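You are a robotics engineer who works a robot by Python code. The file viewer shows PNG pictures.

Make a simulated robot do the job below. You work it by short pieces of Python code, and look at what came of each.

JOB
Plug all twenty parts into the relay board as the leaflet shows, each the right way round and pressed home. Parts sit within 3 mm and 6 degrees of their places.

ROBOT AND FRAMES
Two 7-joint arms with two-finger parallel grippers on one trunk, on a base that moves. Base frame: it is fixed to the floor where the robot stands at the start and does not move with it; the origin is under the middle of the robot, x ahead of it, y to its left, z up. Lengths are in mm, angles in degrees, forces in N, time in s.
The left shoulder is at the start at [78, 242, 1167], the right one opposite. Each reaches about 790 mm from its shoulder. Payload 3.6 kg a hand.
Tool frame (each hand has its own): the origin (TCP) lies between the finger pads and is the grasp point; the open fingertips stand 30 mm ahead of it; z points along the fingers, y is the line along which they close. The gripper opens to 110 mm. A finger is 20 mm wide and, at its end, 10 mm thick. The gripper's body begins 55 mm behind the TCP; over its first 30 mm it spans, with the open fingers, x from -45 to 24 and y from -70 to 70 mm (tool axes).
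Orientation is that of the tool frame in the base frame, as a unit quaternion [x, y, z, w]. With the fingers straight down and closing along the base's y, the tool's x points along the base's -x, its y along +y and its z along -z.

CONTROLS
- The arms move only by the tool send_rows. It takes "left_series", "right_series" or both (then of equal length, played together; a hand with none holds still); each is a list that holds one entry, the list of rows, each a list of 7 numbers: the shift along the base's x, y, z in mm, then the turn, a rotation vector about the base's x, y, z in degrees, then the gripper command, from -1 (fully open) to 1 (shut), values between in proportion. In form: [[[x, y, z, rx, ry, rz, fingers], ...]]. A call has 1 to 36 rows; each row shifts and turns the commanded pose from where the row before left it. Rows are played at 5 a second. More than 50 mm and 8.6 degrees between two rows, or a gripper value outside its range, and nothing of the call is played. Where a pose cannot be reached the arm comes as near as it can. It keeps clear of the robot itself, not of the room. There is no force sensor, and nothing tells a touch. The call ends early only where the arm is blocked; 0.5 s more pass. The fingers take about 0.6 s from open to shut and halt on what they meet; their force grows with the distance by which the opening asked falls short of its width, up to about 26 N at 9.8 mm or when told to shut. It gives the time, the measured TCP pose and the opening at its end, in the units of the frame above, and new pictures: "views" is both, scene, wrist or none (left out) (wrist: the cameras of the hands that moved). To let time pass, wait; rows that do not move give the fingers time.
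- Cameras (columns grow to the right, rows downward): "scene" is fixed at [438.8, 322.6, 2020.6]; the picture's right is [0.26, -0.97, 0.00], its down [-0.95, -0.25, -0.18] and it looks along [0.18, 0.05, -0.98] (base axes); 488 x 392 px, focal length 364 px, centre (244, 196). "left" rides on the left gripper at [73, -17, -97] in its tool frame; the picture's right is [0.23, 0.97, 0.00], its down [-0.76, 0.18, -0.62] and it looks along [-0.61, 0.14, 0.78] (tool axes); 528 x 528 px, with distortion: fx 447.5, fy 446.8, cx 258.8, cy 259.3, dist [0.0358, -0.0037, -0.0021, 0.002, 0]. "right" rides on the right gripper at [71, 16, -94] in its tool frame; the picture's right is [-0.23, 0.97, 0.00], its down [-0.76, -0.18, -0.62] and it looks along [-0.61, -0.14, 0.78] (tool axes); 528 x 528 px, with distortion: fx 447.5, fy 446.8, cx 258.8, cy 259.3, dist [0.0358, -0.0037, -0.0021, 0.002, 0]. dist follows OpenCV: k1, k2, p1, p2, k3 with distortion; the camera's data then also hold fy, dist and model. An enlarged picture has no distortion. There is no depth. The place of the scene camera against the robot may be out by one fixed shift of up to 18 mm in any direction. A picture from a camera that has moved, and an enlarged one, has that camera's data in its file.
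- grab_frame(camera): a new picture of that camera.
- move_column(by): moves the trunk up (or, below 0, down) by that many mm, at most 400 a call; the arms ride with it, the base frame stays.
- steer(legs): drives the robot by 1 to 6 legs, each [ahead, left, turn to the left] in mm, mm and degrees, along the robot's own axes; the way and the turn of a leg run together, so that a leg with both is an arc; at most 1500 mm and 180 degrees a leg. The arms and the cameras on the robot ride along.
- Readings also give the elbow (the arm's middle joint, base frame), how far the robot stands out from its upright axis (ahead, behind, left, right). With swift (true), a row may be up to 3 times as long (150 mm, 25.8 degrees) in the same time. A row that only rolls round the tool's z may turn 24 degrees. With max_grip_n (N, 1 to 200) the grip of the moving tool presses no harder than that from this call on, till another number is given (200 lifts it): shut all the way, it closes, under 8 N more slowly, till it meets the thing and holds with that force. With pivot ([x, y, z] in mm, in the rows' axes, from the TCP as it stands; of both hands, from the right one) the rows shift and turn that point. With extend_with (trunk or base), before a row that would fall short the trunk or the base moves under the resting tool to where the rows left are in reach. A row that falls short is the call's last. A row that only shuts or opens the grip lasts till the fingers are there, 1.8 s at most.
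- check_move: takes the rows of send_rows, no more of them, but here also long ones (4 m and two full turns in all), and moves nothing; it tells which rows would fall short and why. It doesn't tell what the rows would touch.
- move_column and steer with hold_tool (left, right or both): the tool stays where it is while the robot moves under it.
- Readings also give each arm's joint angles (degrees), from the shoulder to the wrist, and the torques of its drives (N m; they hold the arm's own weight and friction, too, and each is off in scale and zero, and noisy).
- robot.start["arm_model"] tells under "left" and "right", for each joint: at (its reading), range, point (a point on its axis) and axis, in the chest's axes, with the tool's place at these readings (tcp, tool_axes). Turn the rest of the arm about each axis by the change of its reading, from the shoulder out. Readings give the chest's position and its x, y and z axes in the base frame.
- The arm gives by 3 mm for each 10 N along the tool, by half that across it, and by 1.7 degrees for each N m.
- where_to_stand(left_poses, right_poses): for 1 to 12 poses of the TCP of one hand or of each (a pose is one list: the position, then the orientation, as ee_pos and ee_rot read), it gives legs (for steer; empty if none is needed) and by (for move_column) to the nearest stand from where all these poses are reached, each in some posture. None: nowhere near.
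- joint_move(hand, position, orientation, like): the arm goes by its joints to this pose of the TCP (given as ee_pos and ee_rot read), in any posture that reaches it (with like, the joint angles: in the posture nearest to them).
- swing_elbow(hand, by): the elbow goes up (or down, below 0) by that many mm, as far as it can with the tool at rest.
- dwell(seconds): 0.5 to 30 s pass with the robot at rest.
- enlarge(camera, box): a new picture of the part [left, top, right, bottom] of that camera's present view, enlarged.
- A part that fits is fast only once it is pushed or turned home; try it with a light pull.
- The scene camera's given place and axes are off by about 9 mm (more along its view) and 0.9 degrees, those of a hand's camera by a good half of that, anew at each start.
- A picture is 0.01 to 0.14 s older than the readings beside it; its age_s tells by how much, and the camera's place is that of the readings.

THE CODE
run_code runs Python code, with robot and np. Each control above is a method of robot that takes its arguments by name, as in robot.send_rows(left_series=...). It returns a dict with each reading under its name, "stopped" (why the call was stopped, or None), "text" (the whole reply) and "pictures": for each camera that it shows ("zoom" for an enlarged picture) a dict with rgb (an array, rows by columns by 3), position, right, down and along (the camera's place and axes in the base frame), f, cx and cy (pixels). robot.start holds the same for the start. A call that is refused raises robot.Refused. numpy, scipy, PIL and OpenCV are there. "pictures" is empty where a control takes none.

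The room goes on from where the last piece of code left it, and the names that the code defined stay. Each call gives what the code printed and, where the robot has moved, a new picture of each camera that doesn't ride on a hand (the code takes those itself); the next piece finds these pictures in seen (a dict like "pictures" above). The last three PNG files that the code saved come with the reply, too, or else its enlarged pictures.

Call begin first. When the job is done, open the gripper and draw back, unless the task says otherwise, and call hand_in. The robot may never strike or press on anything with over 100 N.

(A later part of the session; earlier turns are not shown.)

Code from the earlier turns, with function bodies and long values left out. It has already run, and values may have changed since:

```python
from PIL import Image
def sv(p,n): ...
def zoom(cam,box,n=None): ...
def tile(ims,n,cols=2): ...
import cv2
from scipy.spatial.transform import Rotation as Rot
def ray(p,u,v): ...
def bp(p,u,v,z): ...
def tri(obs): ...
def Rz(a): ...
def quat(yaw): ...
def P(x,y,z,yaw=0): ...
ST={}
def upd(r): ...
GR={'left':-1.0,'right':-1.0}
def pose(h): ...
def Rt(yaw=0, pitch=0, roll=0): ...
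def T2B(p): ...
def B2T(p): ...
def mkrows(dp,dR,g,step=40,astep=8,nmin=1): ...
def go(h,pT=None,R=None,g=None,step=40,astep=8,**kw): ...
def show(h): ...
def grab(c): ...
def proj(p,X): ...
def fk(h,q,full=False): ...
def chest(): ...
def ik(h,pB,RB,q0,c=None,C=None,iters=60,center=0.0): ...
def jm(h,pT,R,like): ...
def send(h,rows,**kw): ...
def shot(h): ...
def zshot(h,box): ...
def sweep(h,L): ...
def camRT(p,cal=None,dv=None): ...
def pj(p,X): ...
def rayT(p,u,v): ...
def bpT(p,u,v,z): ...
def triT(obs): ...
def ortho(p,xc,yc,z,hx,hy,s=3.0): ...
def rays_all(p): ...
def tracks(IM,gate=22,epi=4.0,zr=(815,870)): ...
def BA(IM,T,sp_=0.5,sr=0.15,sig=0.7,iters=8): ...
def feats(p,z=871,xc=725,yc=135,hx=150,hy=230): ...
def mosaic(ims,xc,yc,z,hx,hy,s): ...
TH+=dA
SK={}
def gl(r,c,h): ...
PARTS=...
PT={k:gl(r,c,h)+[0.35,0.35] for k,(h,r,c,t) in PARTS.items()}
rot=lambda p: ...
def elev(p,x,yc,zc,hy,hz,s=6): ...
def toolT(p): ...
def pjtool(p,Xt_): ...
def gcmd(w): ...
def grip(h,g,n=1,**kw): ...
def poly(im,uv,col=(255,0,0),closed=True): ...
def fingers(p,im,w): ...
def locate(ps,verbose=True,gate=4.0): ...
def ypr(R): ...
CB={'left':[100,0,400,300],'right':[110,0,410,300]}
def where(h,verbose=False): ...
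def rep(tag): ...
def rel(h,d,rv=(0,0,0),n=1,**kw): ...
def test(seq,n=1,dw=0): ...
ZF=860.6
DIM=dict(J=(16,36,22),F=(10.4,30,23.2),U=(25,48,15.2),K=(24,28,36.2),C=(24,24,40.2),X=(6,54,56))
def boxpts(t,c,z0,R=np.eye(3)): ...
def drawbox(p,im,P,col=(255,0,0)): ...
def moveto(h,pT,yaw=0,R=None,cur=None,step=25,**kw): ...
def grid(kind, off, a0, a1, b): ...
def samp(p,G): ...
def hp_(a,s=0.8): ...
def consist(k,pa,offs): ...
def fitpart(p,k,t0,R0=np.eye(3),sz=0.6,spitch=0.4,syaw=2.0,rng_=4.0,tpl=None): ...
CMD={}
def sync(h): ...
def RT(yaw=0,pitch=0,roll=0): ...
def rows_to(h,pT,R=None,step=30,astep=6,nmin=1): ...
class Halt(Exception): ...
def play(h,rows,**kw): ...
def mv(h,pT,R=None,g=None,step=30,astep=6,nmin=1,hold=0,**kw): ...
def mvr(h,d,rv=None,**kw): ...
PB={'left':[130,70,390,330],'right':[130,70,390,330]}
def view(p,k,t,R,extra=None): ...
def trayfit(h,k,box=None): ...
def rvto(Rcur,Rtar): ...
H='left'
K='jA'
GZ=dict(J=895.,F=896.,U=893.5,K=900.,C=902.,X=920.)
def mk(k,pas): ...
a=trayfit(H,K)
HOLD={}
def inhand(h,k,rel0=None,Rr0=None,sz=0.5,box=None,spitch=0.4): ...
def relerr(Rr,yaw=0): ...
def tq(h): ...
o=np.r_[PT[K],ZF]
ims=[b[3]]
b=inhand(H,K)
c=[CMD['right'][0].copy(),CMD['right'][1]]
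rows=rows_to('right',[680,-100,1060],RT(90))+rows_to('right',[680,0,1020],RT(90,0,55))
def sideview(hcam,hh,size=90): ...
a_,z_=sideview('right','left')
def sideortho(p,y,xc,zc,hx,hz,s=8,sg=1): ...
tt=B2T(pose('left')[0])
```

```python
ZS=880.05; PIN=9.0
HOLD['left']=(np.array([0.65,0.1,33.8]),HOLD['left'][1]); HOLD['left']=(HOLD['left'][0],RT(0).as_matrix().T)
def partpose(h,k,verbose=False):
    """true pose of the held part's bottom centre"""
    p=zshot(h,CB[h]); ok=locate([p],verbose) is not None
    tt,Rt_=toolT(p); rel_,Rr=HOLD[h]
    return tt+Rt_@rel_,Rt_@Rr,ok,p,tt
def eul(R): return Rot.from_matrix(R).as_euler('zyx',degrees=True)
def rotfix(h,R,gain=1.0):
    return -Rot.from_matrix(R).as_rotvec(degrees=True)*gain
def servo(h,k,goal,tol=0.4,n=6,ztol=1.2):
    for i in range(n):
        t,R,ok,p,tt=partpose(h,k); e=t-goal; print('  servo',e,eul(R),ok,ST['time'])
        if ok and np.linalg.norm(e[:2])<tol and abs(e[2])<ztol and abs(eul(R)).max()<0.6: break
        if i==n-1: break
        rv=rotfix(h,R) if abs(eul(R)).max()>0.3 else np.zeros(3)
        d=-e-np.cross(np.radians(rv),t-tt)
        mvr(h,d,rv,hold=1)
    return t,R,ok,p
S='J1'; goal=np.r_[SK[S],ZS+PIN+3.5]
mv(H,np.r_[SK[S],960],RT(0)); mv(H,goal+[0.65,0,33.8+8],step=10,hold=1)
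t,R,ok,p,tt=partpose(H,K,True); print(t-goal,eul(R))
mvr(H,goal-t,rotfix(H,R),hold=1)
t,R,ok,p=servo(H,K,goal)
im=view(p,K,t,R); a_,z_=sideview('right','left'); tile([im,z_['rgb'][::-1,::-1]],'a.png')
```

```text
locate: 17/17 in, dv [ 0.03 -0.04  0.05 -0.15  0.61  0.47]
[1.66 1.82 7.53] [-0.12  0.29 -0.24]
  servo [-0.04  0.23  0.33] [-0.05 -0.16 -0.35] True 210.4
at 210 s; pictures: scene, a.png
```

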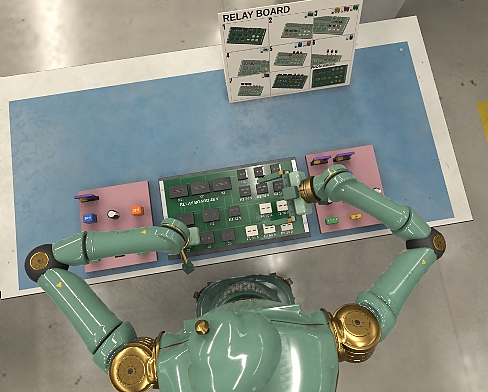

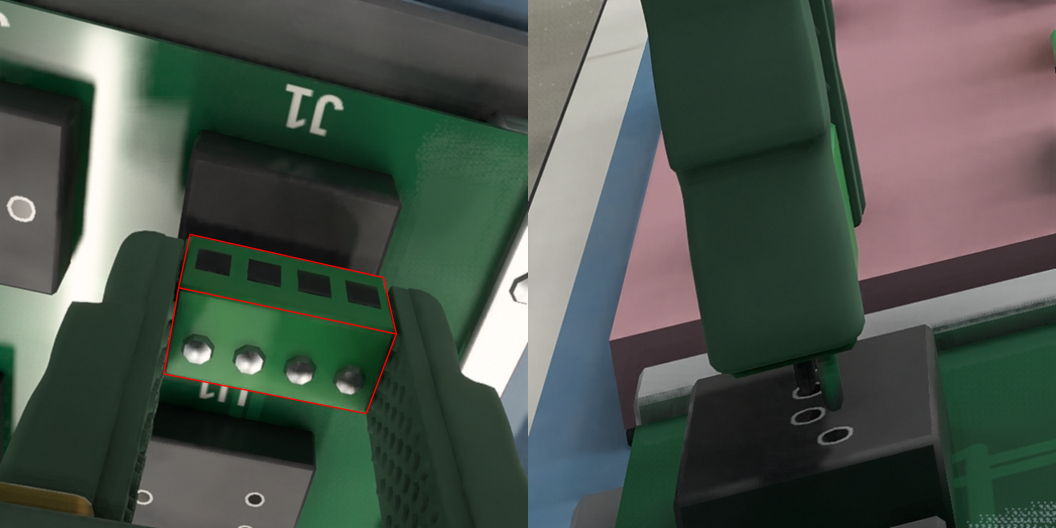

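```python
def Fz(h,t0):
    q=ST[h+'_joint angles']; p,R,pts,axs=fk(h,q,True); c,C=chest()
    J=np.cross(axs,p-pts)/1000; d=tq(h)-t0
    F=np.linalg.lstsq(J[:4],d[:4],rcond=None)[0]; return B2T(C@F)
seat=np.r_[SK[S],ZS]; c0=CMD[H][0].copy(); z0=t[2]-ZS; t0q=tq(H); ims=[]
def report(h,k,tag=''):
    t,R,ok,p,tt=partpose(h,k)
    print(tag,'cmd %.1f'%(z0+CMD[h][0][2]-c0[2]),'true',t-seat,eul(R),ok,'read z %.1f'%(pose(h)[0][2]-HOLD[h][0][2]-ZS),'F',Fz(h,t0q).round(0),'w',ST[h+'_width']); return t,R,p
for dz in (-7,-3,-3):
    mvr(H,[0,0,dz],nmin=3,hold=1); t,R,p=report(H,K); ims.append(sideview('right','left')[1]['rgb'][::-1,::-1])
    if t[2]-ZS>z0+CMD[H][0][2]-c0[2]+3: break
b=inhand(H,K); print(b[0],relerr(b[1]),b[2])
tile(ims,'a.png',3)
```

```text
cmd 5.8 true [-0.68 -0.14  7.41] [-0.06 -0.34 -0.41] True read z 8.1 F [-3.  3.  0.] w 36.8
 cmd 2.8 true [-0.66 -0.14  5.78] [-0.04 -0.39 -0.2 ] True read z 6.3 F [-3.  2. -4.] w 36.8
 cmd -0.2 true [-0.64 -0.12  4.99] [-0.04 -0.31 -0.26] True read z 4.9 F [ 0.  1. -8.] w 36.8
[ 0.89  0.01 33.33] [-0.26 -0.17 -0.  ] [np.float32(0.69), np.float32(0.93)]
at 213 s; pictures: scene, a.png
```

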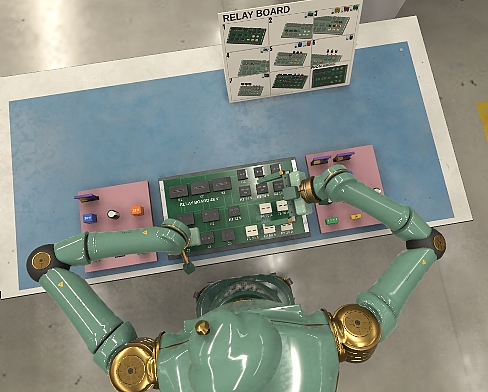

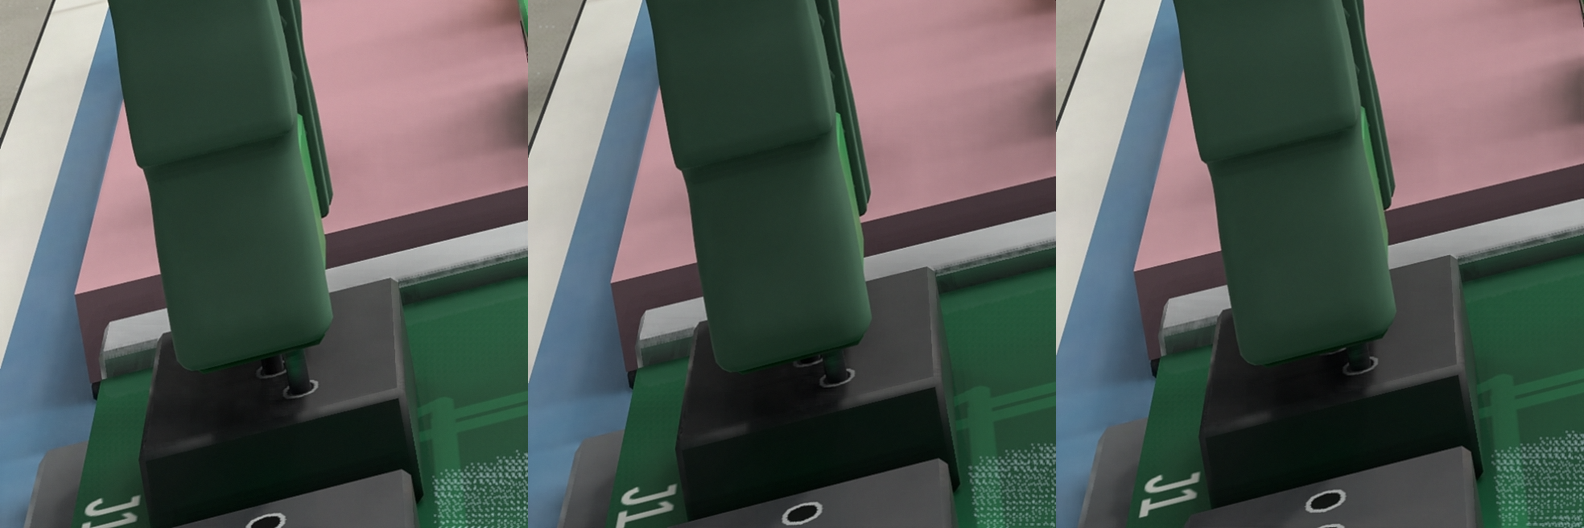

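```python
ims=[]
for dz in (-3,-3,-2.5):
    mvr(H,[0,0,dz],nmin=2,hold=1); t,R,p=report(H,K); ims.append(sideview('right','left')[1]['rgb'][::-1,::-1])
    b=inhand(H,K); print('   in hand',b[0],relerr(b[1]),b[2])
    if t[2]-ZS<0.3: break
tile(ims,'a.png',3)
```

```text
cmd -3.2 true [-0.65 -0.06  3.99] [-0.04 -0.31 -0.34] True read z 3.8 F [  1.   1. -12.] w 36.8
   in hand [ 0.89 -0.01 33.28] [-0.28 -0.25 -0.  ] [np.float32(0.68), np.float32(0.93)]
 cmd -6.2 true [-0.59 -0.13 -0.02] [-0.05 -0.33 -0.16] True read z 0.9 F [  1.  -1. -12.] w 36.8
   in hand [ 0.87  0.01 33.26] [-0.29 -0.33 -0.  ] [np.float32(0.68), np.float32(0.93)]
at 215 s; pictures: scene, a.png
```

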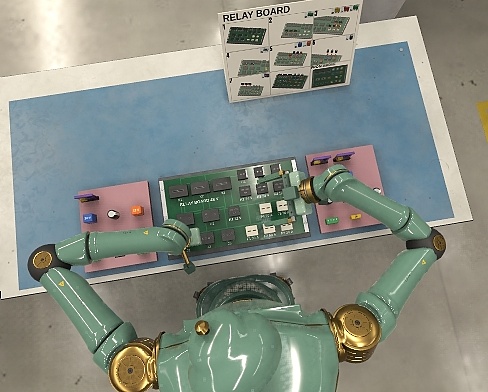

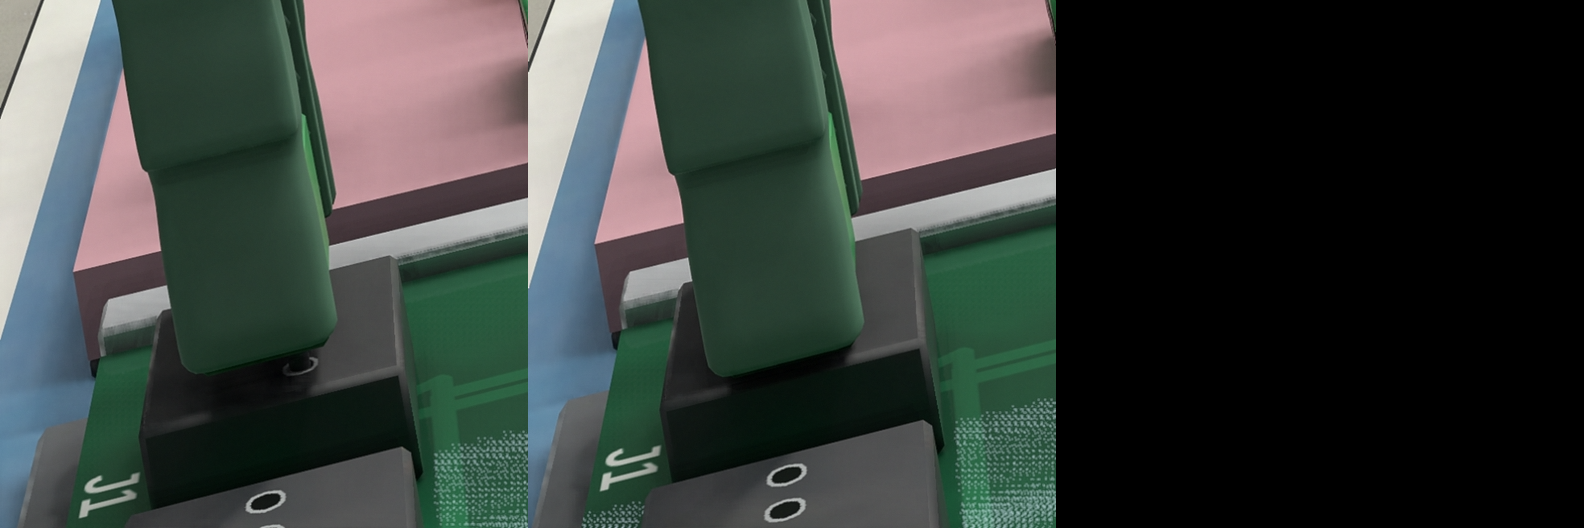

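```python
mvr(H,[0,0,-2],nmin=2,hold=1); report(H,K,'press')
mvr(H,[0,0,8.2],nmin=3,hold=1); report(H,K,'neutral')
mvr(H,[0,0,2.2],nmin=2,hold=1); report(H,K,'pull'); b=inhand(H,K); print('   in hand',b[0],relerr(b[1]),b[2])
mvr(H,[0,0,-2.7],nmin=2,hold=1); report(H,K,'neutral')
grip(H,gcmd(46),1); upd(robot.dwell(seconds=0.5))
mvr(H,[0,0,30],step=10,hold=1)
def checkseat(h,k,s):
    p=zshot(h,CB[h]); ok=locate([p],False) is not None; o=np.r_[SK[s],ZS]
    t,R,q=fitpart(p,k,o,sz=3); print('SEAT',k,s,t-o,eul(R),q,ok); return view(p,k,o,np.eye(3))
tile([checkseat(H,K,S),sideview('right','left',140)[1]['rgb'][::-1,::-1]],'a.png')
```

```text
press cmd -8.2 true [-0.59 -0.15 -0.07] [-0.06 -0.32 -0.22] True read z 0.9 F [  1.  -1. -15.] w 36.8
neutral cmd 0.0 true [-0.58 -0.14 -0.08] [-0.03 -0.26 -0.19] True read z 0.9 F [-4. -0.  3.] w 36.8
pull cmd 2.2 true [-0.58 -0.11 -0.04] [-0.03 -0.23 -0.25] True read z 0.9 F [-7.  6. 16.] w 36.8
   in hand [ 0.88 -0.01 33.25] [-0.26 -0.32 -0.  ] [np.float32(0.7), np.float32(0.93)]
neutral cmd -0.5 true [-0.6  -0.12 -0.  ] [-0.03 -0.31 -0.27] True read z 0.9 F [-5.  4.  7.] w 36.8
SEAT jA J1 [-0.78 -0.2   0.69] [-0.12 -0.72 -0.  ] [np.float32(0.83), np.float32(0.94)] True
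at 220 s; pictures: scene, a.png
```

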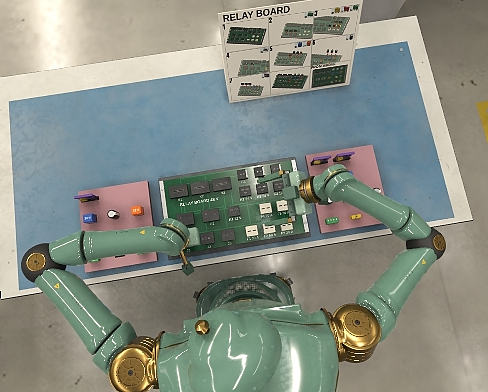

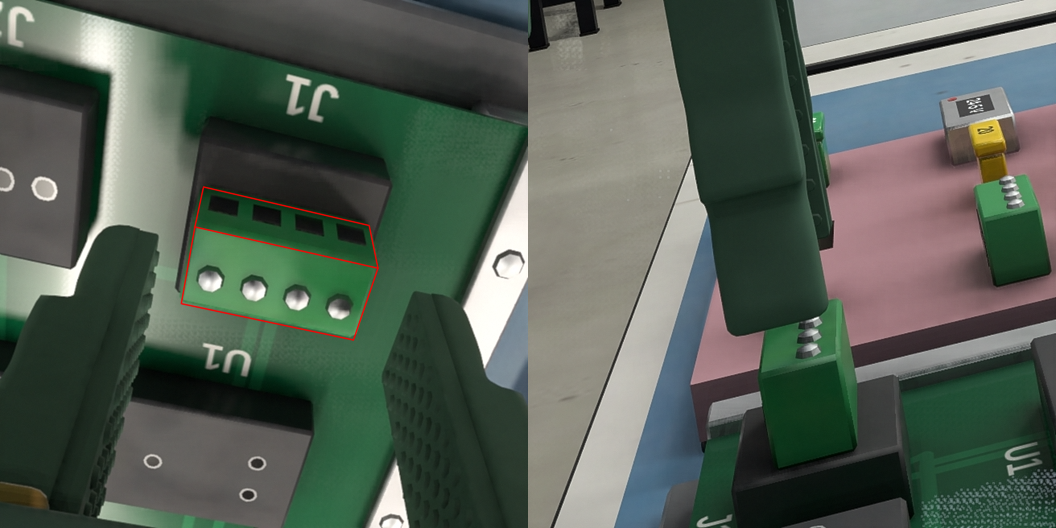

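```python
OPEN=dict(J=51,F=43,U=61,K=42,C=38,X=30); REL=dict(J=45,F=38,U=56,K=36,C=32,X=20)
BIAS=dict(J=np.array([-0.5,0,0.55]),F=np.zeros(3),U=np.zeros(3),K=np.zeros(3),C=np.zeros(3),X=np.zeros(3))
ZT=990.; LOG=[]
def travel(h,xy,R,z=ZT,g=None):
    p=CMD[h][0]; rows=[]
    if p[2]<z-1: rows+=rows_to(h,[p[0],p[1],z],None,step=20)
    if g is not None: GR[h]=g
    rows+=rows_to(h,[xy[0],xy[1],z],R,step=35,astep=7)
    return play(h,rows)
def resync(h):
    """take the standing offset between reading and command out of the command"""
    p,R=pose(h); CMD[h]=[B2T(p),CMD[h][1]]
def pick(h,k,yaw=0,close=True):
    ty=PARTS[k][3]; tgt=np.r_[PT[k],GZ[ty]]; zh=ZF+DIM[ty][2]+30+8
    travel(h,PT[k],RT(yaw),g=gcmd(OPEN[ty]))
    mv(h,np.r_[PT[k],zh+5],step=15,hold=1)
    a=trayfit(h,k); print('hover',a[0]-tgt,ypr(a[1]),a[2],a[4])
    if min(a[2])<0.55 or abs(a[4]).max()>3.5: Image.fromarray(a[3]).save('a.png'); raise Halt('bad fit')
    e=a[0]-tgt; rv=rvto(Rot.from_euler('z',-TH,degrees=True).as_matrix()@pose(h)[1].as_matrix(),RT(yaw))*0.7
    rows=rows_to(h,CMD[h][0]-[e[0],e[1],3],Rot.from_rotvec(rv,degrees=True)*CMD[h][1])
    rows+=rows_to(h,CMD[h][0]-[0,0,e[2]-3-4],step=8); play(h,rows+[[0,0,0,0,0,0,GR[h]]])
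    for i in range(5):
        a=trayfit(h,k); e=a[0]-tgt; print('  at',e,ypr(a[1]),a[2],a[4])
        if min(a[2])<0.55 or abs(a[4]).max()>3.5: Image.fromarray(a[3]).save('a.png'); raise Halt('bad fit')
        ec=(RT(yaw).as_matrix().T@e)
        if abs(ec[1])<0.6 and abs(ec[0])<1.0 and -1.0<e[2]<1.3: break
        mvr(h,-e*[0.85,0.85,0.9],hold=1)
    HOLD[h]=(a[1].T@(np.r_[PT[k],ZF]-a[0]),a[1].T)
    if not close: return [a[3]]
    return [a[3]]+lift(h,k,yaw)
def lift(h,k,yaw=0):
    ty=PARTS[k][3]
    grip(h,1.0,1); upd(robot.dwell(seconds=0.5)); print('  width',ST[h+'_width'])
    play(h,rows_to(h,CMD[h][0]+[0,0,12],step=4)+rows_to(h,CMD[h][0]+[0,0,16],step=8)+[[0,0,0,0,0,0,1.]])
    b=inhand(h,k); print('  in hand',b[0],'was',HOLD[h][0],relerr(b[1],yaw),b[2],'w',ST[h+'_width'])
    if min(b[2])<0.55 or abs(b[0]-HOLD[h][0]).max()>2: Image.fromarray(b[3]).save('a.png'); raise Halt('bad hold')
    ey=relerr(b[1],yaw)[0]
    HOLD[h]=(b[0]+BIAS[ty],RT(yaw).as_matrix().T@Rz(ey if (ty in 'CUKX' or abs(ey)>1) else 0))
    return [b[3]]
def report(h,k,tag=''):
    t,R,ok,p,tt=partpose(h,k); c=PL['z0']+CMD[h][0][2]-PL['c0'][2]
    print('  ',tag,'cmd %.1f'%c,'true',t-PL['seat'],eul(R),ok,'F',Fz(h,PL['tq']).round(0),'w',ST[h+'_width']); return t-PL['seat'],c,ok
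PL={}
def hover(h,k,s,yaw=0,z=ZT):
    ty=PARTS[k][3]; goal=np.r_[SK[s],ZS+PIN+3.5]; Rg=Rot.from_matrix(HOLD[h][1].T); off=Rg.apply(HOLD[h][0])
    travel(h,(goal-off)[:2],Rg,z=z); mv(h,goal-off+[0,0,9],step=12,hold=1)
    t,R,ok,p,tt=partpose(h,k,True); print('  first',t-goal,eul(R))
    mvr(h,goal-t,rotfix(h,R,0.8),hold=1)
    t,R,ok,p=servo(h,k,goal)
    PL.update(seat=np.r_[SK[s],ZS],c0=CMD[h][0].copy(),z0=t[2]-ZS,tq=tq(h))
    if not ok or np.linalg.norm((t-goal)[:2])>0.8: Image.fromarray(view(p,k,t,R)).save('a.png'); raise Halt('not lined up')
    return [view(p,k,t,R)]
def press(h,k,s,maxlag=11):
    mvr(h,[0,0,-(PL['z0']-4.5)],nmin=3,hold=1); e,c,ok=report(h,k,'enter')
    if e[2]>8.3: raise Halt('pins did not enter')
    for i in range(8):
        mvr(h,[0,0,-3.5 if i<2 else -2.5],nmin=2,hold=1); e,c,ok=report(h,k,'push')
        if e[2]<0.8 and e[2]-c>3: break
        if e[2]-c>maxlag: raise Halt('does not seat')
    e0=e
    mvr(h,[0,0,-1.5],nmin=1,hold=1); e,c,ok=report(h,k,'home')
    b=inhand(h,k); ty=PARTS[k][3]; print('   slip',b[0]+BIAS[ty]-HOLD[h][0],b[2])
    gap=e[2]-(b[0]+BIAS[ty]-HOLD[h][0])[2]
    if gap>1.0 or e0[2]-e[2]>0.5: raise Halt('not home: gap %.1f'%gap)
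    mvr(h,[0,0,e[2]-c+2.0],nmin=4,hold=1); e2,c,ok=report(h,k,'pull')
    if e2[2]-e[2]>0.7: raise Halt('came up on pull')
    mvr(h,[0,0,-2.5],nmin=1,hold=1)
def release(h,k,s):
    ty=PARTS[k][3]
    grip(h,gcmd(REL[ty]),1); upd(robot.dwell(seconds=0.5))
    mvr(h,[0,0,max(20,ZS+DIM[ty][2]+30+8-CMD[h][0][2])],step=8,hold=1)
    im=checkseat(h,k,s); LOG.append((k,s)); return [im]
def job(h,k,s,yaw=0):
    ims=pick(h,k,yaw); ims+=hover(h,k,s,yaw); press(h,k,s); ims+=release(h,k,s); return ims
LOG.append(('jA','J1'))
ims=job('left','jB','J2'); tile(ims,'a.png',2)
```

```text
hover [ 0.38  2.   30.45] [ 0.06 -0.06 -0.17] [np.float32(0.91), np.float32(0.92)] [ 0.79 -0.33 -0.49]
  at [ 1.96 -0.62  3.1 ] [ 0.11  0.17 -0.08] [np.float32(0.82), np.float32(0.91)] [ 0.81  0.67 -0.08]
  at [-0.47 -0.38  0.87] [ 0.09  0.3  -0.17] [np.float32(0.83), np.float32(0.92)] [-0.63  0.18  0.27]
  width 36.6
  in hand [-0.35  0.11 35.2 ] was [-0.65  0.48 35.27] [-0.1   0.19  0.17] [np.float32(0.76), np.float32(0.9)] w 36.6
locate: 25/28 in, dv [ 0.09 -0.15  0.05  0.72  0.61  0.06]
  first [ 0.38  1.28 10.  ] [ 0.    0.31 -0.05]
  servo [0.55 0.39 0.15] [-0.02  0.25 -0.13] True 232.7
  servo [-0.12 -0.06 -0.63] [ 0.01  0.2  -0.08] True 233.4
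   enter cmd 4.5 true [-0.08 -0.14  6.65] [ 0.    0.16 -0.19] True F [ 3. -4. -7.] w 36.6
   push cmd 1.0 true [-0.09 -0.09  4.98] [ 0.06  0.1  -0.08] True F [  2.  -2. -10.] w 36.6
   push cmd -2.5 true [-0.13 -0.17  1.78] [0.   0.09 0.04] True F [  3.  -6. -13.] w 36.6
   push cmd -5.0 true [-0.09 -0.12 -0.36] [-0.02  0.2  -0.2 ] True F [  2.  -3. -11.] w 36.6
   home cmd -6.5 true [-0.15 -0.16 -0.23] [-0.01  0.04 -0.19] True F [  3.  -6. -15.] w 36.6
   slip [ 0.16 -0.09 -0.35] [np.float32(0.77), np.float32(0.91)]
   pull cmd 1.8 true [-0.11 -0.1  -0.34] [ 0.07  0.26 -0.12] True F [ 1. -4.  2.] w 36.6
SEAT jB J2 [-0.64 -0.18  0.39] [-0.12  0.03  0.  ] [np.float32(0.87), np.float32(0.94)] True
at 241 s; pictures: scene, a.png
```

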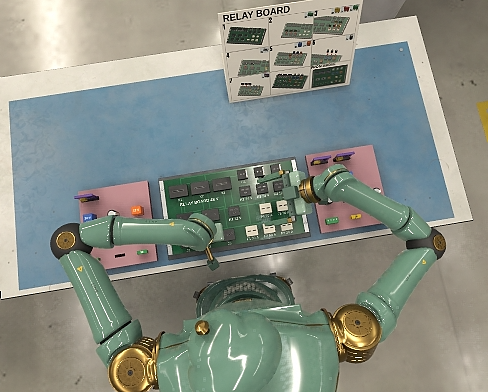

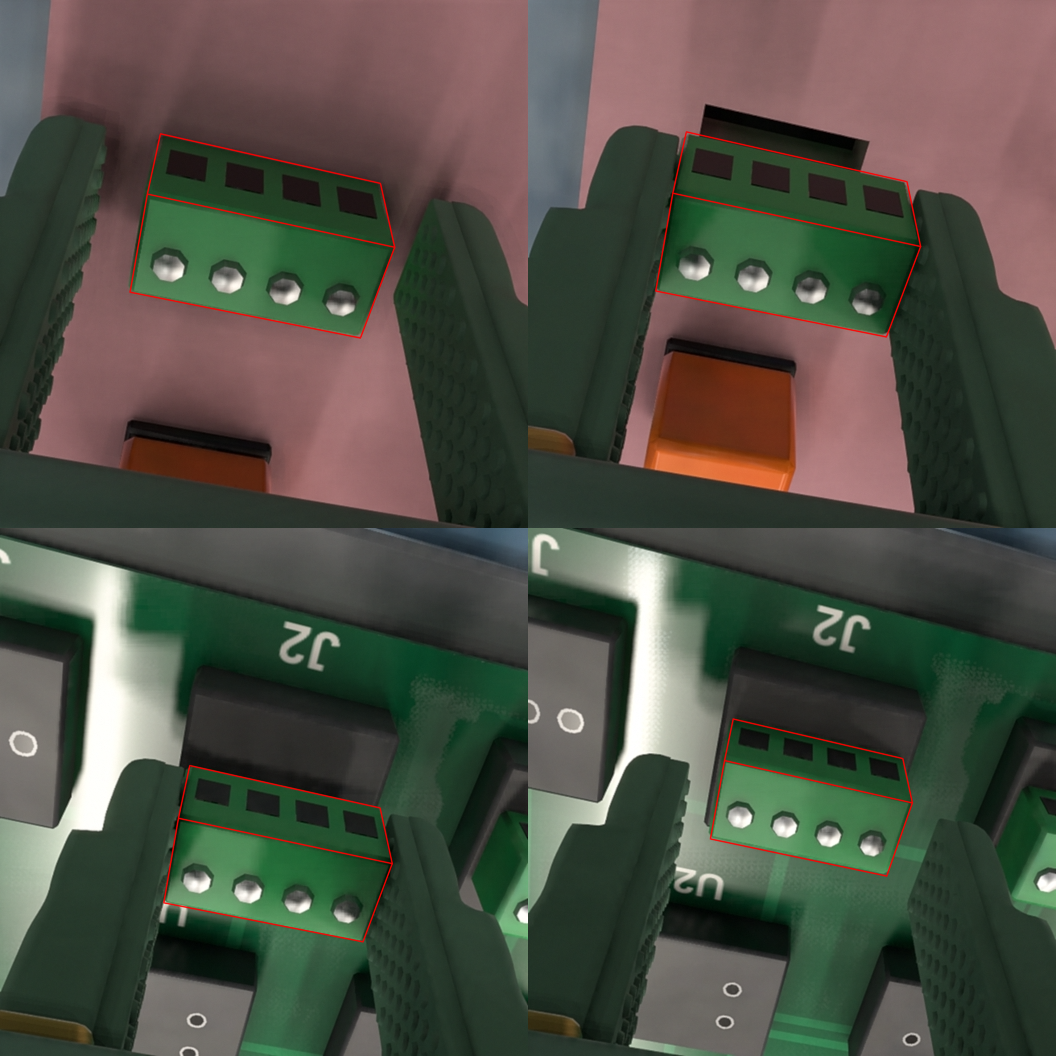

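```python
def park(h): travel(h,[660,470] if h=='left' else [660,-240],RT(0),z=1000)
park('left')
mv('right',[680,-100,1050],RT(90)); mv('right',[660,-190,1020],RT(0),hold=1); print(B2T(pose('right')[0])-CMD['right'][0]); show('right')
ims=job('right','jR','J3'); tile(ims,'a.png',2)
```

```text
[ 2.94  3.7  -2.8 ]
right T [ 662.94 -186.3  1017.2 ] ypr [-0.27 -0.22 -0.05] w 109.7 q [111.3, 69.2, -94.9, 123.7, 133.9, -113.3, 90.4] elb [ 465.86 -399.19 1188.2 ] t 249.8
hover [ 2.84  2.5  27.53] [ 0.26 -0.08 -0.07] [np.float32(0.85), np.float32(0.92)] [ 0.69  0.07 -1.03]
  at [0.41 0.5  3.46] [ 0.26  0.01 -0.12] [np.float32(0.71), np.float32(0.9)] [-1.16  0.24  0.25]
  at [-0.51 -0.32  1.1 ] [ 0.24 -0.08 -0.11] [np.float32(0.68), np.float32(0.89)] [-0.99  0.39  0.01]
  width 36.8
  in hand [-0.42  0.34 35.55] was [-0.46  0.39 35.5 ] [-0.32  0.25  0.12] [np.float32(0.67), np.float32(0.87)] w 36.8
locate: 28/29 in, dv [-0.01  0.06  0.05  0.11  0.25 -0.21]
  first [2.11 3.47 6.2 ] [ 0.15 -0.01 -0.05]
  servo [-0.54  0.14  1.03] [ 0.18  0.   -0.11] True 262.0
  servo [-0.01  0.4   0.43] [ 0.14  0.06 -0.13] True 262.4
  servo [ 0.71 -0.15 -0.5 ] [ 0.12  0.05 -0.09] True 263.1
  servo [ 0.67 -0.12 -0.6 ] [ 0.16  0.04 -0.11] True 263.6
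  servo [-0.15 -0.85 -0.12] [ 0.17 -0.04 -0.09] True 264.1
  servo [-0.38  0.5   0.39] [ 0.13 -0.   -0.13] True 264.6
   enter cmd 4.5 true [-0.51  0.29  6.56] [ 0.14 -0.35 -0.01] True F [-2. -2. -5.] w 36.8
   push cmd 1.0 true [-0.47  0.23  5.56] [ 0.13 -0.32 -0.09] True F [-2. -1. -9.] w 36.8
   push cmd -2.5 true [-0.48  0.18  4.  ] [ 0.14 -0.23  0.02] True F [ -0.  -1. -14.] w 36.8
   push cmd -5.0 true [-0.43  0.33  0.25] [ 0.09 -0.02 -0.12] True F [  1.   1. -13.] w 36.8
   home cmd -6.5 true [-0.43  0.33 -0.23] [ 0.09 -0.03 -0.11] True F [  1.   1. -13.] w 36.8
   slip [-0.2  -0.03 -0.05] [np.float32(0.72), np.float32(0.89)]
   pull cmd 1.8 true [-0.42  0.32 -0.22] [ 0.09  0.17 -0.14] True F [2. 1. 6.] w 36.8
SEAT jR J3 [-0.68  0.34  0.43] [-0.26 -0.5  -0.  ] [np.float32(0.89), np.float32(0.91)] True
at 272 s; pictures: scene, a.png
```

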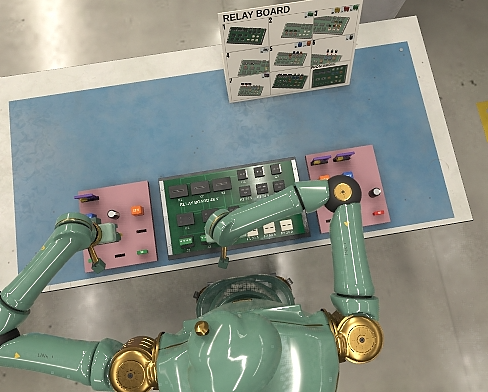

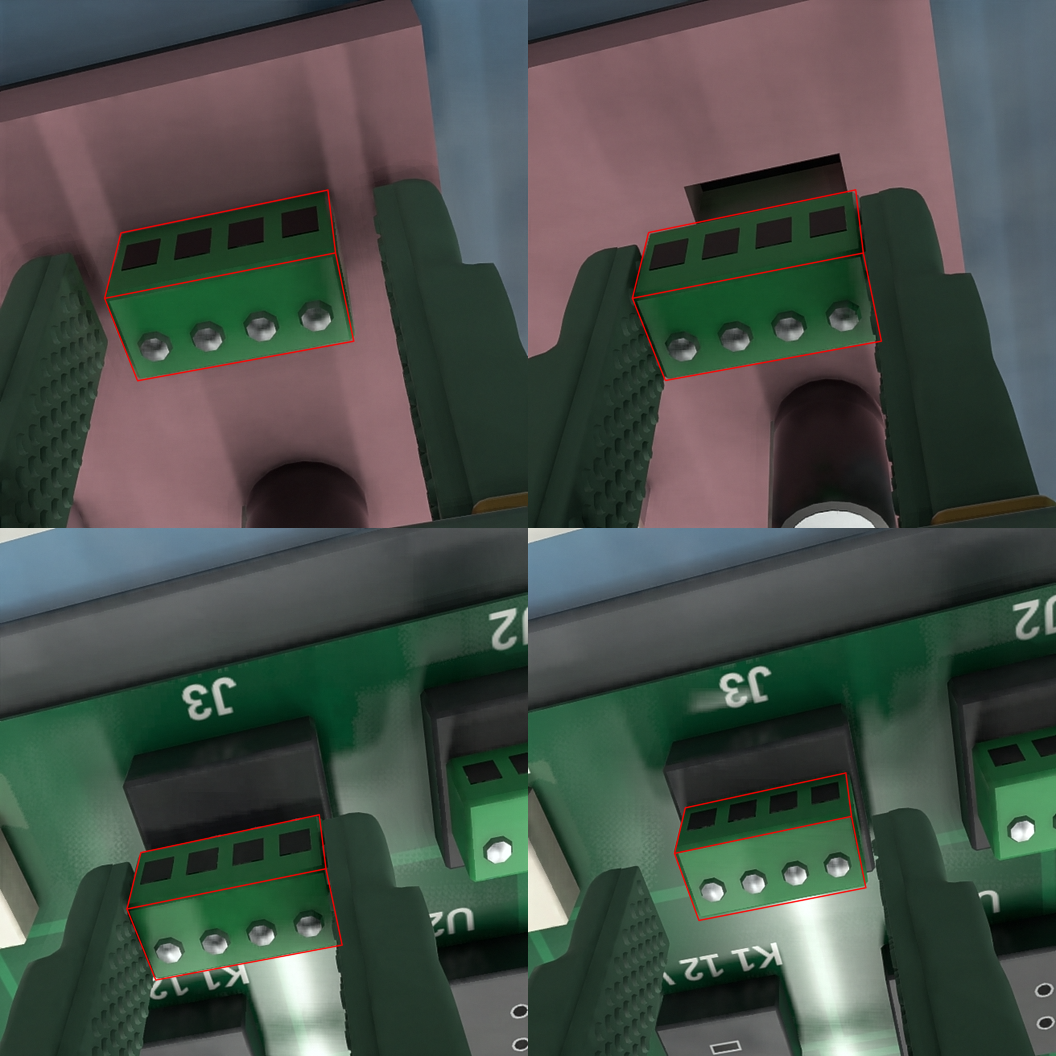

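```python
travel('right',[622,0],RT(0)); CMD['right'][0]=CMD['right'][0]+[2,2.5,-2]
ims=pick('right','rR'); tile(ims,'a.png',2)
```

```text
hover [-0.31 -1.57 33.06] [-0.25  0.09 -0.01] [np.float32(0.98)] [ 1.35 -0.81 -0.16]
  at [1.42 1.02 2.44] [ 0.3  -0.37 -0.23] [np.float32(0.98)] [-1.57 -1.91 -0.52]
  at [-0.1   0.2   1.03] [ 0.22 -0.31 -0.2 ] [np.float32(0.98)] [ 0.96  0.33 -0.21]
  width 29.7
  in hand [ 0.3   0.14 36.58] was [ 0.1  -0.07 36.43] [-0.29  0.34  0.2 ] [np.float32(0.98)] w 29.7
at 283 s; pictures: scene, a.png
```

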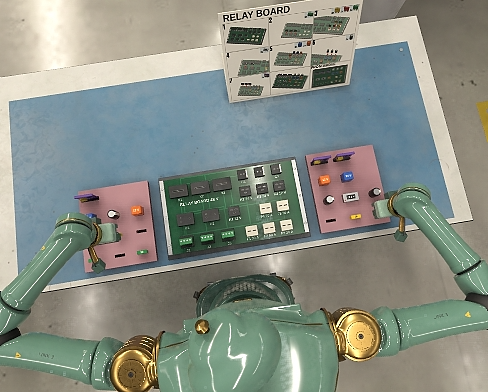

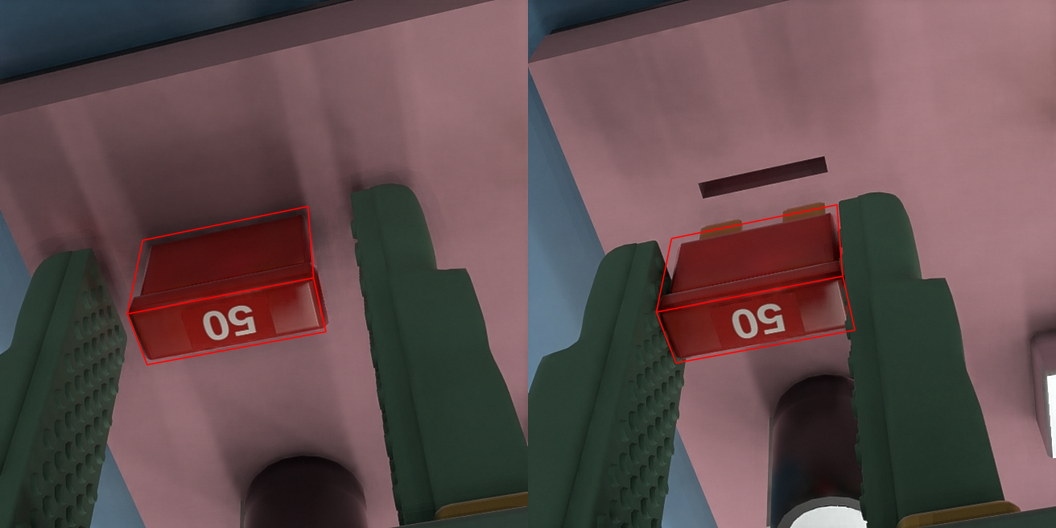

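```python
def toolplane(p,u,v,xt):
    o,d=rayT(p,u,v); tt,R=toolT(p); o=R.T@(o-tt); d=R.T@d; return o+d*(xt-o[0])/d[0]
p=zshot('right',[190,130,310,250]); sv(p,'a.png'); 
p2=zshot('right',PB['right'])
for uv in ((192,223),(275,205)): print(toolplane(p2,*uv,HOLD['right'][0][0]+0.8)-HOLD['right'][0])
print(toolplane(p2,225,229,HOLD['right'][0][0]+4)-HOLD['right'][0])
```

```text
[ 0.8  -7.85 10.64]
[ 0.8   8.24 10.82]
[ 4.   -0.21 -0.54]
at 283 s; pictures: a.png
```

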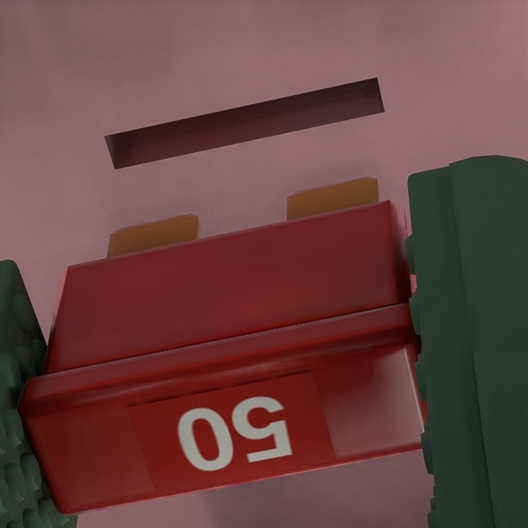

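```python
PINL=dict(J=9,F=11,U=9,K=11,C=10,X=10)
def servo(h,k,goal,tol=0.45,n=7,ztol=1.3):
    for i in range(n):
        t,R,ok,p,tt=partpose(h,k); e=t-goal; print('  servo',e,eul(R),ok)
        if ok and np.linalg.norm(e[:2])<tol+0.03*i and abs(e[2])<ztol and abs(eul(R)).max()<0.6: break
        if i==n-1: break
        rv=rotfix(h,R) if abs(eul(R)).max()>0.3 else np.zeros(3)
        d=-e*0.8-np.cross(np.radians(rv),t-tt)
        mvr(h,d,rv,hold=1)
    return t,R,ok,p
def hover(h,k,s,yaw=0,z=ZT):
    ty=PARTS[k][3]; goal=np.r_[SK[s],ZS+PINL[ty]+3.5]; Rg=Rot.from_matrix(HOLD[h][1].T); off=Rg.apply(HOLD[h][0])
    travel(h,(goal-off)[:2],Rg,z=z); mv(h,goal-off+[0,0,9],step=12,hold=1)
    t,R,ok,p,tt=partpose(h,k,True); print('  first',t-goal,eul(R))
    mvr(h,goal-t,rotfix(h,R,0.8),hold=1)
    t,R,ok,p=servo(h,k,goal)
    PL.update(seat=np.r_[SK[s],ZS],c0=CMD[h][0].copy(),z0=t[2]-ZS,tq=tq(h))
    if not ok or np.linalg.norm((t-goal)[:2])>0.8: Image.fromarray(view(p,k,t,R)).save('a.png'); raise Halt('not lined up')
    return [view(p,k,t,R)]
def press(h,k,s,maxlag=11,enter=True):
    ty=PARTS[k][3]; L=PINL[ty]
    if enter:
        mvr(h,[0,0,-(PL['z0']-(L-4.5))],nmin=3,hold=1); e,c,ok=report(h,k,'enter')
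        if e[2]>L-0.9: raise Halt('pins did not enter')
    for i in range(9):
        mvr(h,[0,0,-3.5 if i<2 else -2.5],nmin=2,hold=1); e,c,ok=report(h,k,'push')
        if e[2]<0.8 and e[2]-c>3: break
        if e[2]-c>maxlag: raise Halt('does not seat')
        if i>=1:
            b=inhand(h,k); d=b[0]+BIAS[ty]-HOLD[h][0]
            if abs(d).max()>1.3 or min(b[2])<0.5: print('   slip',d,b[2]); Image.fromarray(b[3]).save('a.png'); raise Halt('slipping')
    e0=e
    mvr(h,[0,0,-2],nmin=1,hold=1); e,c,ok=report(h,k,'home')
    b=inhand(h,k); print('   slip',b[0]+BIAS[ty]-HOLD[h][0],b[2])
    gap=e[2]-(b[0]+BIAS[ty]-HOLD[h][0])[2]
    if gap>1.0 or e0[2]-e[2]>0.6: raise Halt('not home: gap %.1f'%gap)
    mvr(h,[0,0,e[2]-c+2.0],nmin=4,hold=1); e2,c,ok=report(h,k,'pull')
    if e2[2]-e[2]>0.7: raise Halt('came up on pull')
    mvr(h,[0,0,-2.5],nmin=1,hold=1)
ims=hover('right','rR','F2'); press('right','rR','F2'); ims+=release('right','rR','F2'); tile(ims,'a.png',2)
```

```text
locate: 71/76 in, dv [ 0.   -0.02  0.02 -0.27  0.08 -0.61]
  first [1.1  0.38 9.04] [ 0.12 -0.22 -0.2 ]
  servo [-0.35 -0.81  0.43] [ 0.09 -0.16 -0.2 ] True
  servo [0.31 0.18 0.09] [ 0.11 -0.27 -0.16] True
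   enter cmd 6.5 true [0.18 0.09 7.99] [ 0.1  -0.22 -0.21] True F [ 0. -2. -2.] w 29.7
   push cmd 3.0 true [0.17 0.1  5.69] [ 0.09 -0.19 -0.22] True F [ 1.  1. -5.] w 29.7
   push cmd -0.5 true [0.14 0.12 4.24] [ 0.09 -0.27 -0.25] True F [  1.   2. -10.] w 29.7
   push cmd -3.0 true [0.19 0.09 1.03] [ 0.11  0.22 -0.08] True F [ 1.  2. -8.] w 29.7
   push cmd -5.5 true [ 0.11  0.09 -0.07] [ 0.12 -0.09 -0.08] True F [ -1.   1. -11.] w 29.7
   home cmd -7.5 true [ 0.1   0.1  -0.09] [ 0.12 -0.18 -0.06] True F [ -1.   2. -14.] w 29.7
   slip [-0.48 -0.23  0.67] [np.float32(0.94)]
   pull cmd 1.9 true [ 0.12  0.06 -0.06] [ 0.1   0.07 -0.01] True F [-2.  1.  5.] w 29.7
SEAT rR F2 [ 0.7  -0.29 -1.4 ] [ 1.2   0.09 -0.  ] [np.float32(0.95)] True
at 297 s; pictures: scene, a.png
```

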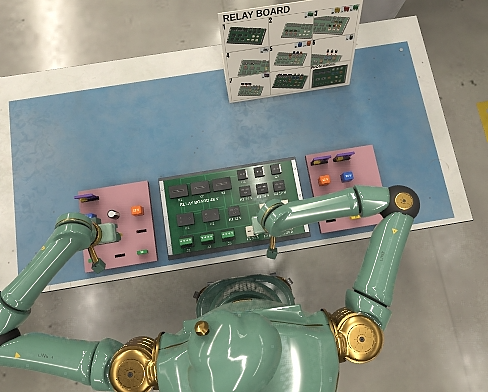

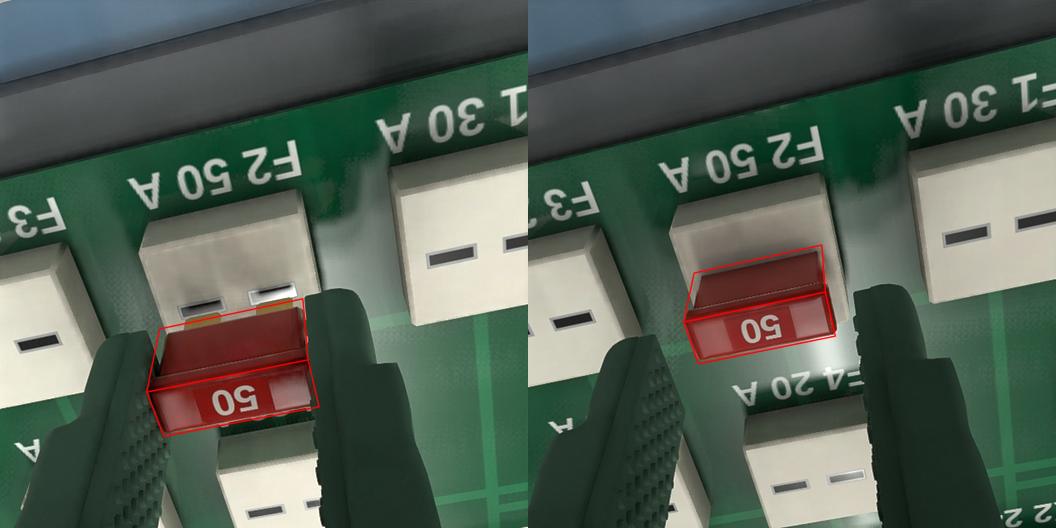

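```python
ims=job('right','yR','F3'); tile(ims,'a.png',2); park('right')
```

```text
hover [ 0.85  0.73 30.68] [ 0.45 -0.21 -0.16] [np.float32(0.98)] [-0.36 -0.13 -0.08]
  at [ 0.22 -1.07  4.82] [-0.07 -0.12 -0.16] [np.float32(0.97)] [-0.96 -0.67 -0.53]
  at [ 0.07 -0.86  1.06] [ 0.04 -0.12 -0.25] [np.float32(0.97)] [ 0.6  -0.15 -0.15]
  at [-0.22  0.23  0.29] [ 0.18 -0.25 -0.09] [np.float32(0.97)] [ 0.69 -0.22 -0.13]
  width 29.9
  in hand [-0.06  0.22 35.72] was [-0.07 -0.17 35.69] [-0.25  0.3   0.09] [np.float32(0.97)] w 29.9
locate: 57/60 in, dv [ 0.09  0.01  0.05 -0.11 -0.59 -0.25]
  first [ 1.12  1.79 10.07] [-0.1  -0.01 -0.13]
  servo [-1.05 -0.83  0.37] [-0.09 -0.02 -0.1 ] True
  servo [ 0.43 -1.12 -0.25] [-0.08 -0.02 -0.08] True
  servo [-0.03  0.1  -0.5 ] [-0.13 -0.03 -0.14] True
   enter cmd 6.5 true [ 0.28 -0.33  8.51] [-0.03 -0.03  0.11] True F [ 1. -1. -6.] w 29.9
   push cmd 3.0 true [ 0.24 -0.19  5.6 ] [-0.08  0.05 -0.11] True F [ 2.  1. -7.] w 29.9
   push cmd -0.5 true [ 0.25 -0.11  4.3 ] [-0.06 -0.07 -0.07] True F [  0.  -3. -10.] w 29.9
   push cmd -3.0 true [ 0.21 -0.27  1.6 ] [-0.07 -0.03  0.05] True F [  2.  -1. -11.] w 29.9
   push cmd -5.5 true [ 0.22 -0.14 -0.19] [-0.07  0.15 -0.15] True F [  3.  -1. -11.] w 29.9
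   home cmd -7.5 true [ 0.2  -0.16 -0.22] [-0.06  0.05 -0.11] True F [  3.  -2. -14.] w 29.9
   slip [-0.45 -0.17  0.65] [np.float32(0.93)]
   pull cmd 1.8 true [ 0.25 -0.21 -0.12] [-0.08  0.3   0.07] True F [ 2. -6.  8.] w 29.9
SEAT yR F3 [ 0.28 -0.44 -0.84] [ 0.67  0.16 -0.  ] [np.float32(0.95)] True
at 323 s; pictures: scene, a.png
```

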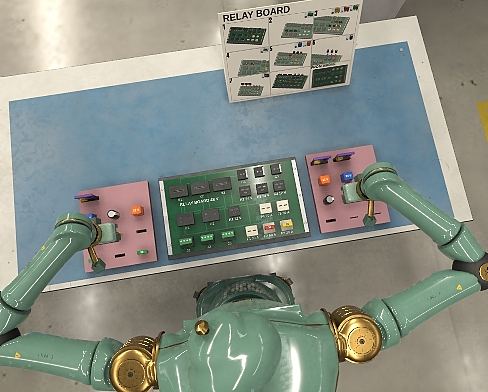

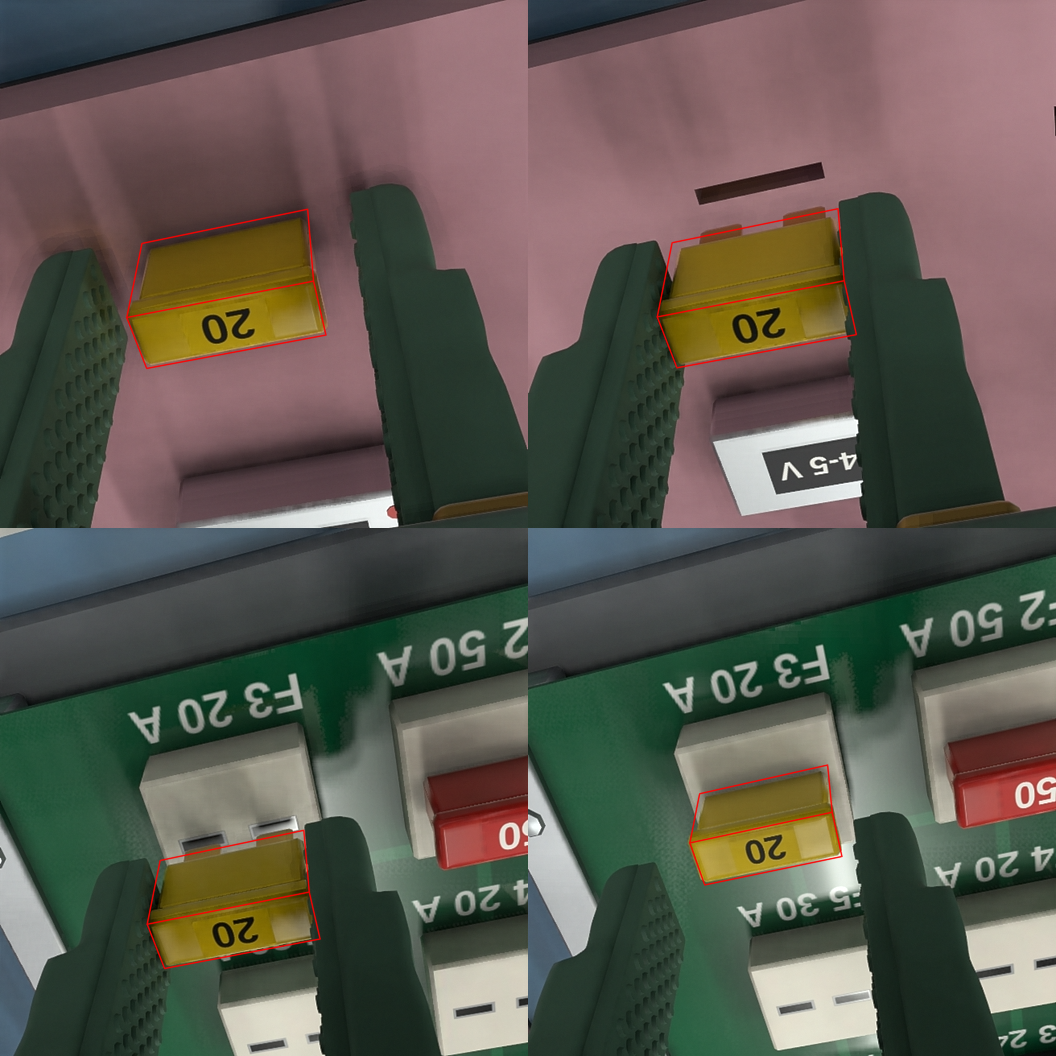

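```python
def park(h): travel(h,[660,470] if h=='left' else [680,-310],RT(0),z=1000)
park('right')
def chk(h,L):
    c=[CMD[h][0].copy(),CMD[h][1]]; rows=[]
    for pT,R in L: rows+=rows_to(h,pT,R,step=100,astep=30)
    CMD[h]=c; return robot.check_move(**{h+'_series':[rows]})['text']
print(chk('left',[([686,-47,990],RT(0)),([686,-47,905],RT(0)),([686,-47,990],RT(0)),([807,63,1000],RT(0)),([807,63,910],RT(0))]))
ims=job('left','gB','F1'); tile(ims,'a.png',2)
```

```text
every row is in reach
hover [ 0.64  1.93 31.18] [ 0.12  0.32 -0.45] [np.float32(0.99)] [-0.53  0.23 -0.11]
  at [ 1.25 -0.92  3.14] [-0.08  0.04  0.04] [np.float32(0.98)] [-0.95 -0.29 -0.61]
  at [-0.73 -0.71  1.13] [-0.09  0.26  0.07] [np.float32(0.98)] [-1.34 -0.7  -0.43]
  at [ 0.21  0.83 -0.96] [-0.13  0.1  -0.03] [np.float32(0.98)] [-1.39  0.93 -0.61]
  at [ 1.12 -0.11  1.68] [-0.19  0.14 -0.08] [np.float32(0.98)] [-0.44  0.76 -0.35]
  at [-0.28  0.18  0.04] [-0.13  0.18 -0.05] [np.float32(0.98)] [ 0.17 -0.42 -0.57]
  width 29.7
  in hand [-0.5   0.21 35.66] was [-0.39 -0.15 35.44] [ 0.14 -0.12  0.05] [np.float32(0.98)] w 29.7
locate: 53/56 in, dv [ 0.01  0.07  0.04 -0.08  0.15 -0.16]
  first [0.32 3.14 9.41] [-0.2   0.39 -0.25]
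  servo [ 0.56 -0.54 -0.22] [-0.2  -0.06 -0.26] True
  servo [ 0.5  -0.44 -0.05] [-0.22 -0.07 -0.36] True
  servo [ 0.07 -0.46  0.55] [ 0.29 -0.17  0.18] True
   enter cmd 6.5 true [-0.01 -0.24  7.3 ] [0.22 0.   0.43] True F [ 3. -5. -6.] w 29.7
   push cmd 3.0 true [-0.06 -0.29  5.92] [ 0.13 -0.2   0.47] True F [ 2. -5. -8.] w 29.7
   push cmd -0.5 true [-0.07 -0.27  4.04] [ 0.12 -0.26  0.44] True F [  0.  -3. -10.] w 29.7
   push cmd -3.0 true [-0.06 -0.25  0.87] [ 0.1  -0.26  0.41] True F [  1.  -5. -11.] w 29.7
   push cmd -5.5 true [-0.07 -0.23 -0.23] [ 0.11 -0.27  0.28] True F [ -1.  -3. -11.] w 29.7
   home cmd -7.5 true [-0.07 -0.23 -0.31] [ 0.1  -0.34  0.15] True F [ -1.  -3. -14.] w 29.7
   slip [-0.16  0.06  0.36] [np.float32(0.96)]
   pull cmd 1.7 true [-0.06 -0.24 -0.21] [ 0.15 -0.04  0.32] True F [ 0. -2.  3.] w 29.7
SEAT gB F1 [ 0.31 -0.18 -1.27] [-0.39  0.03  0.  ] [np.float32(0.98)] True
at 347 s; pictures: scene, a.png
```

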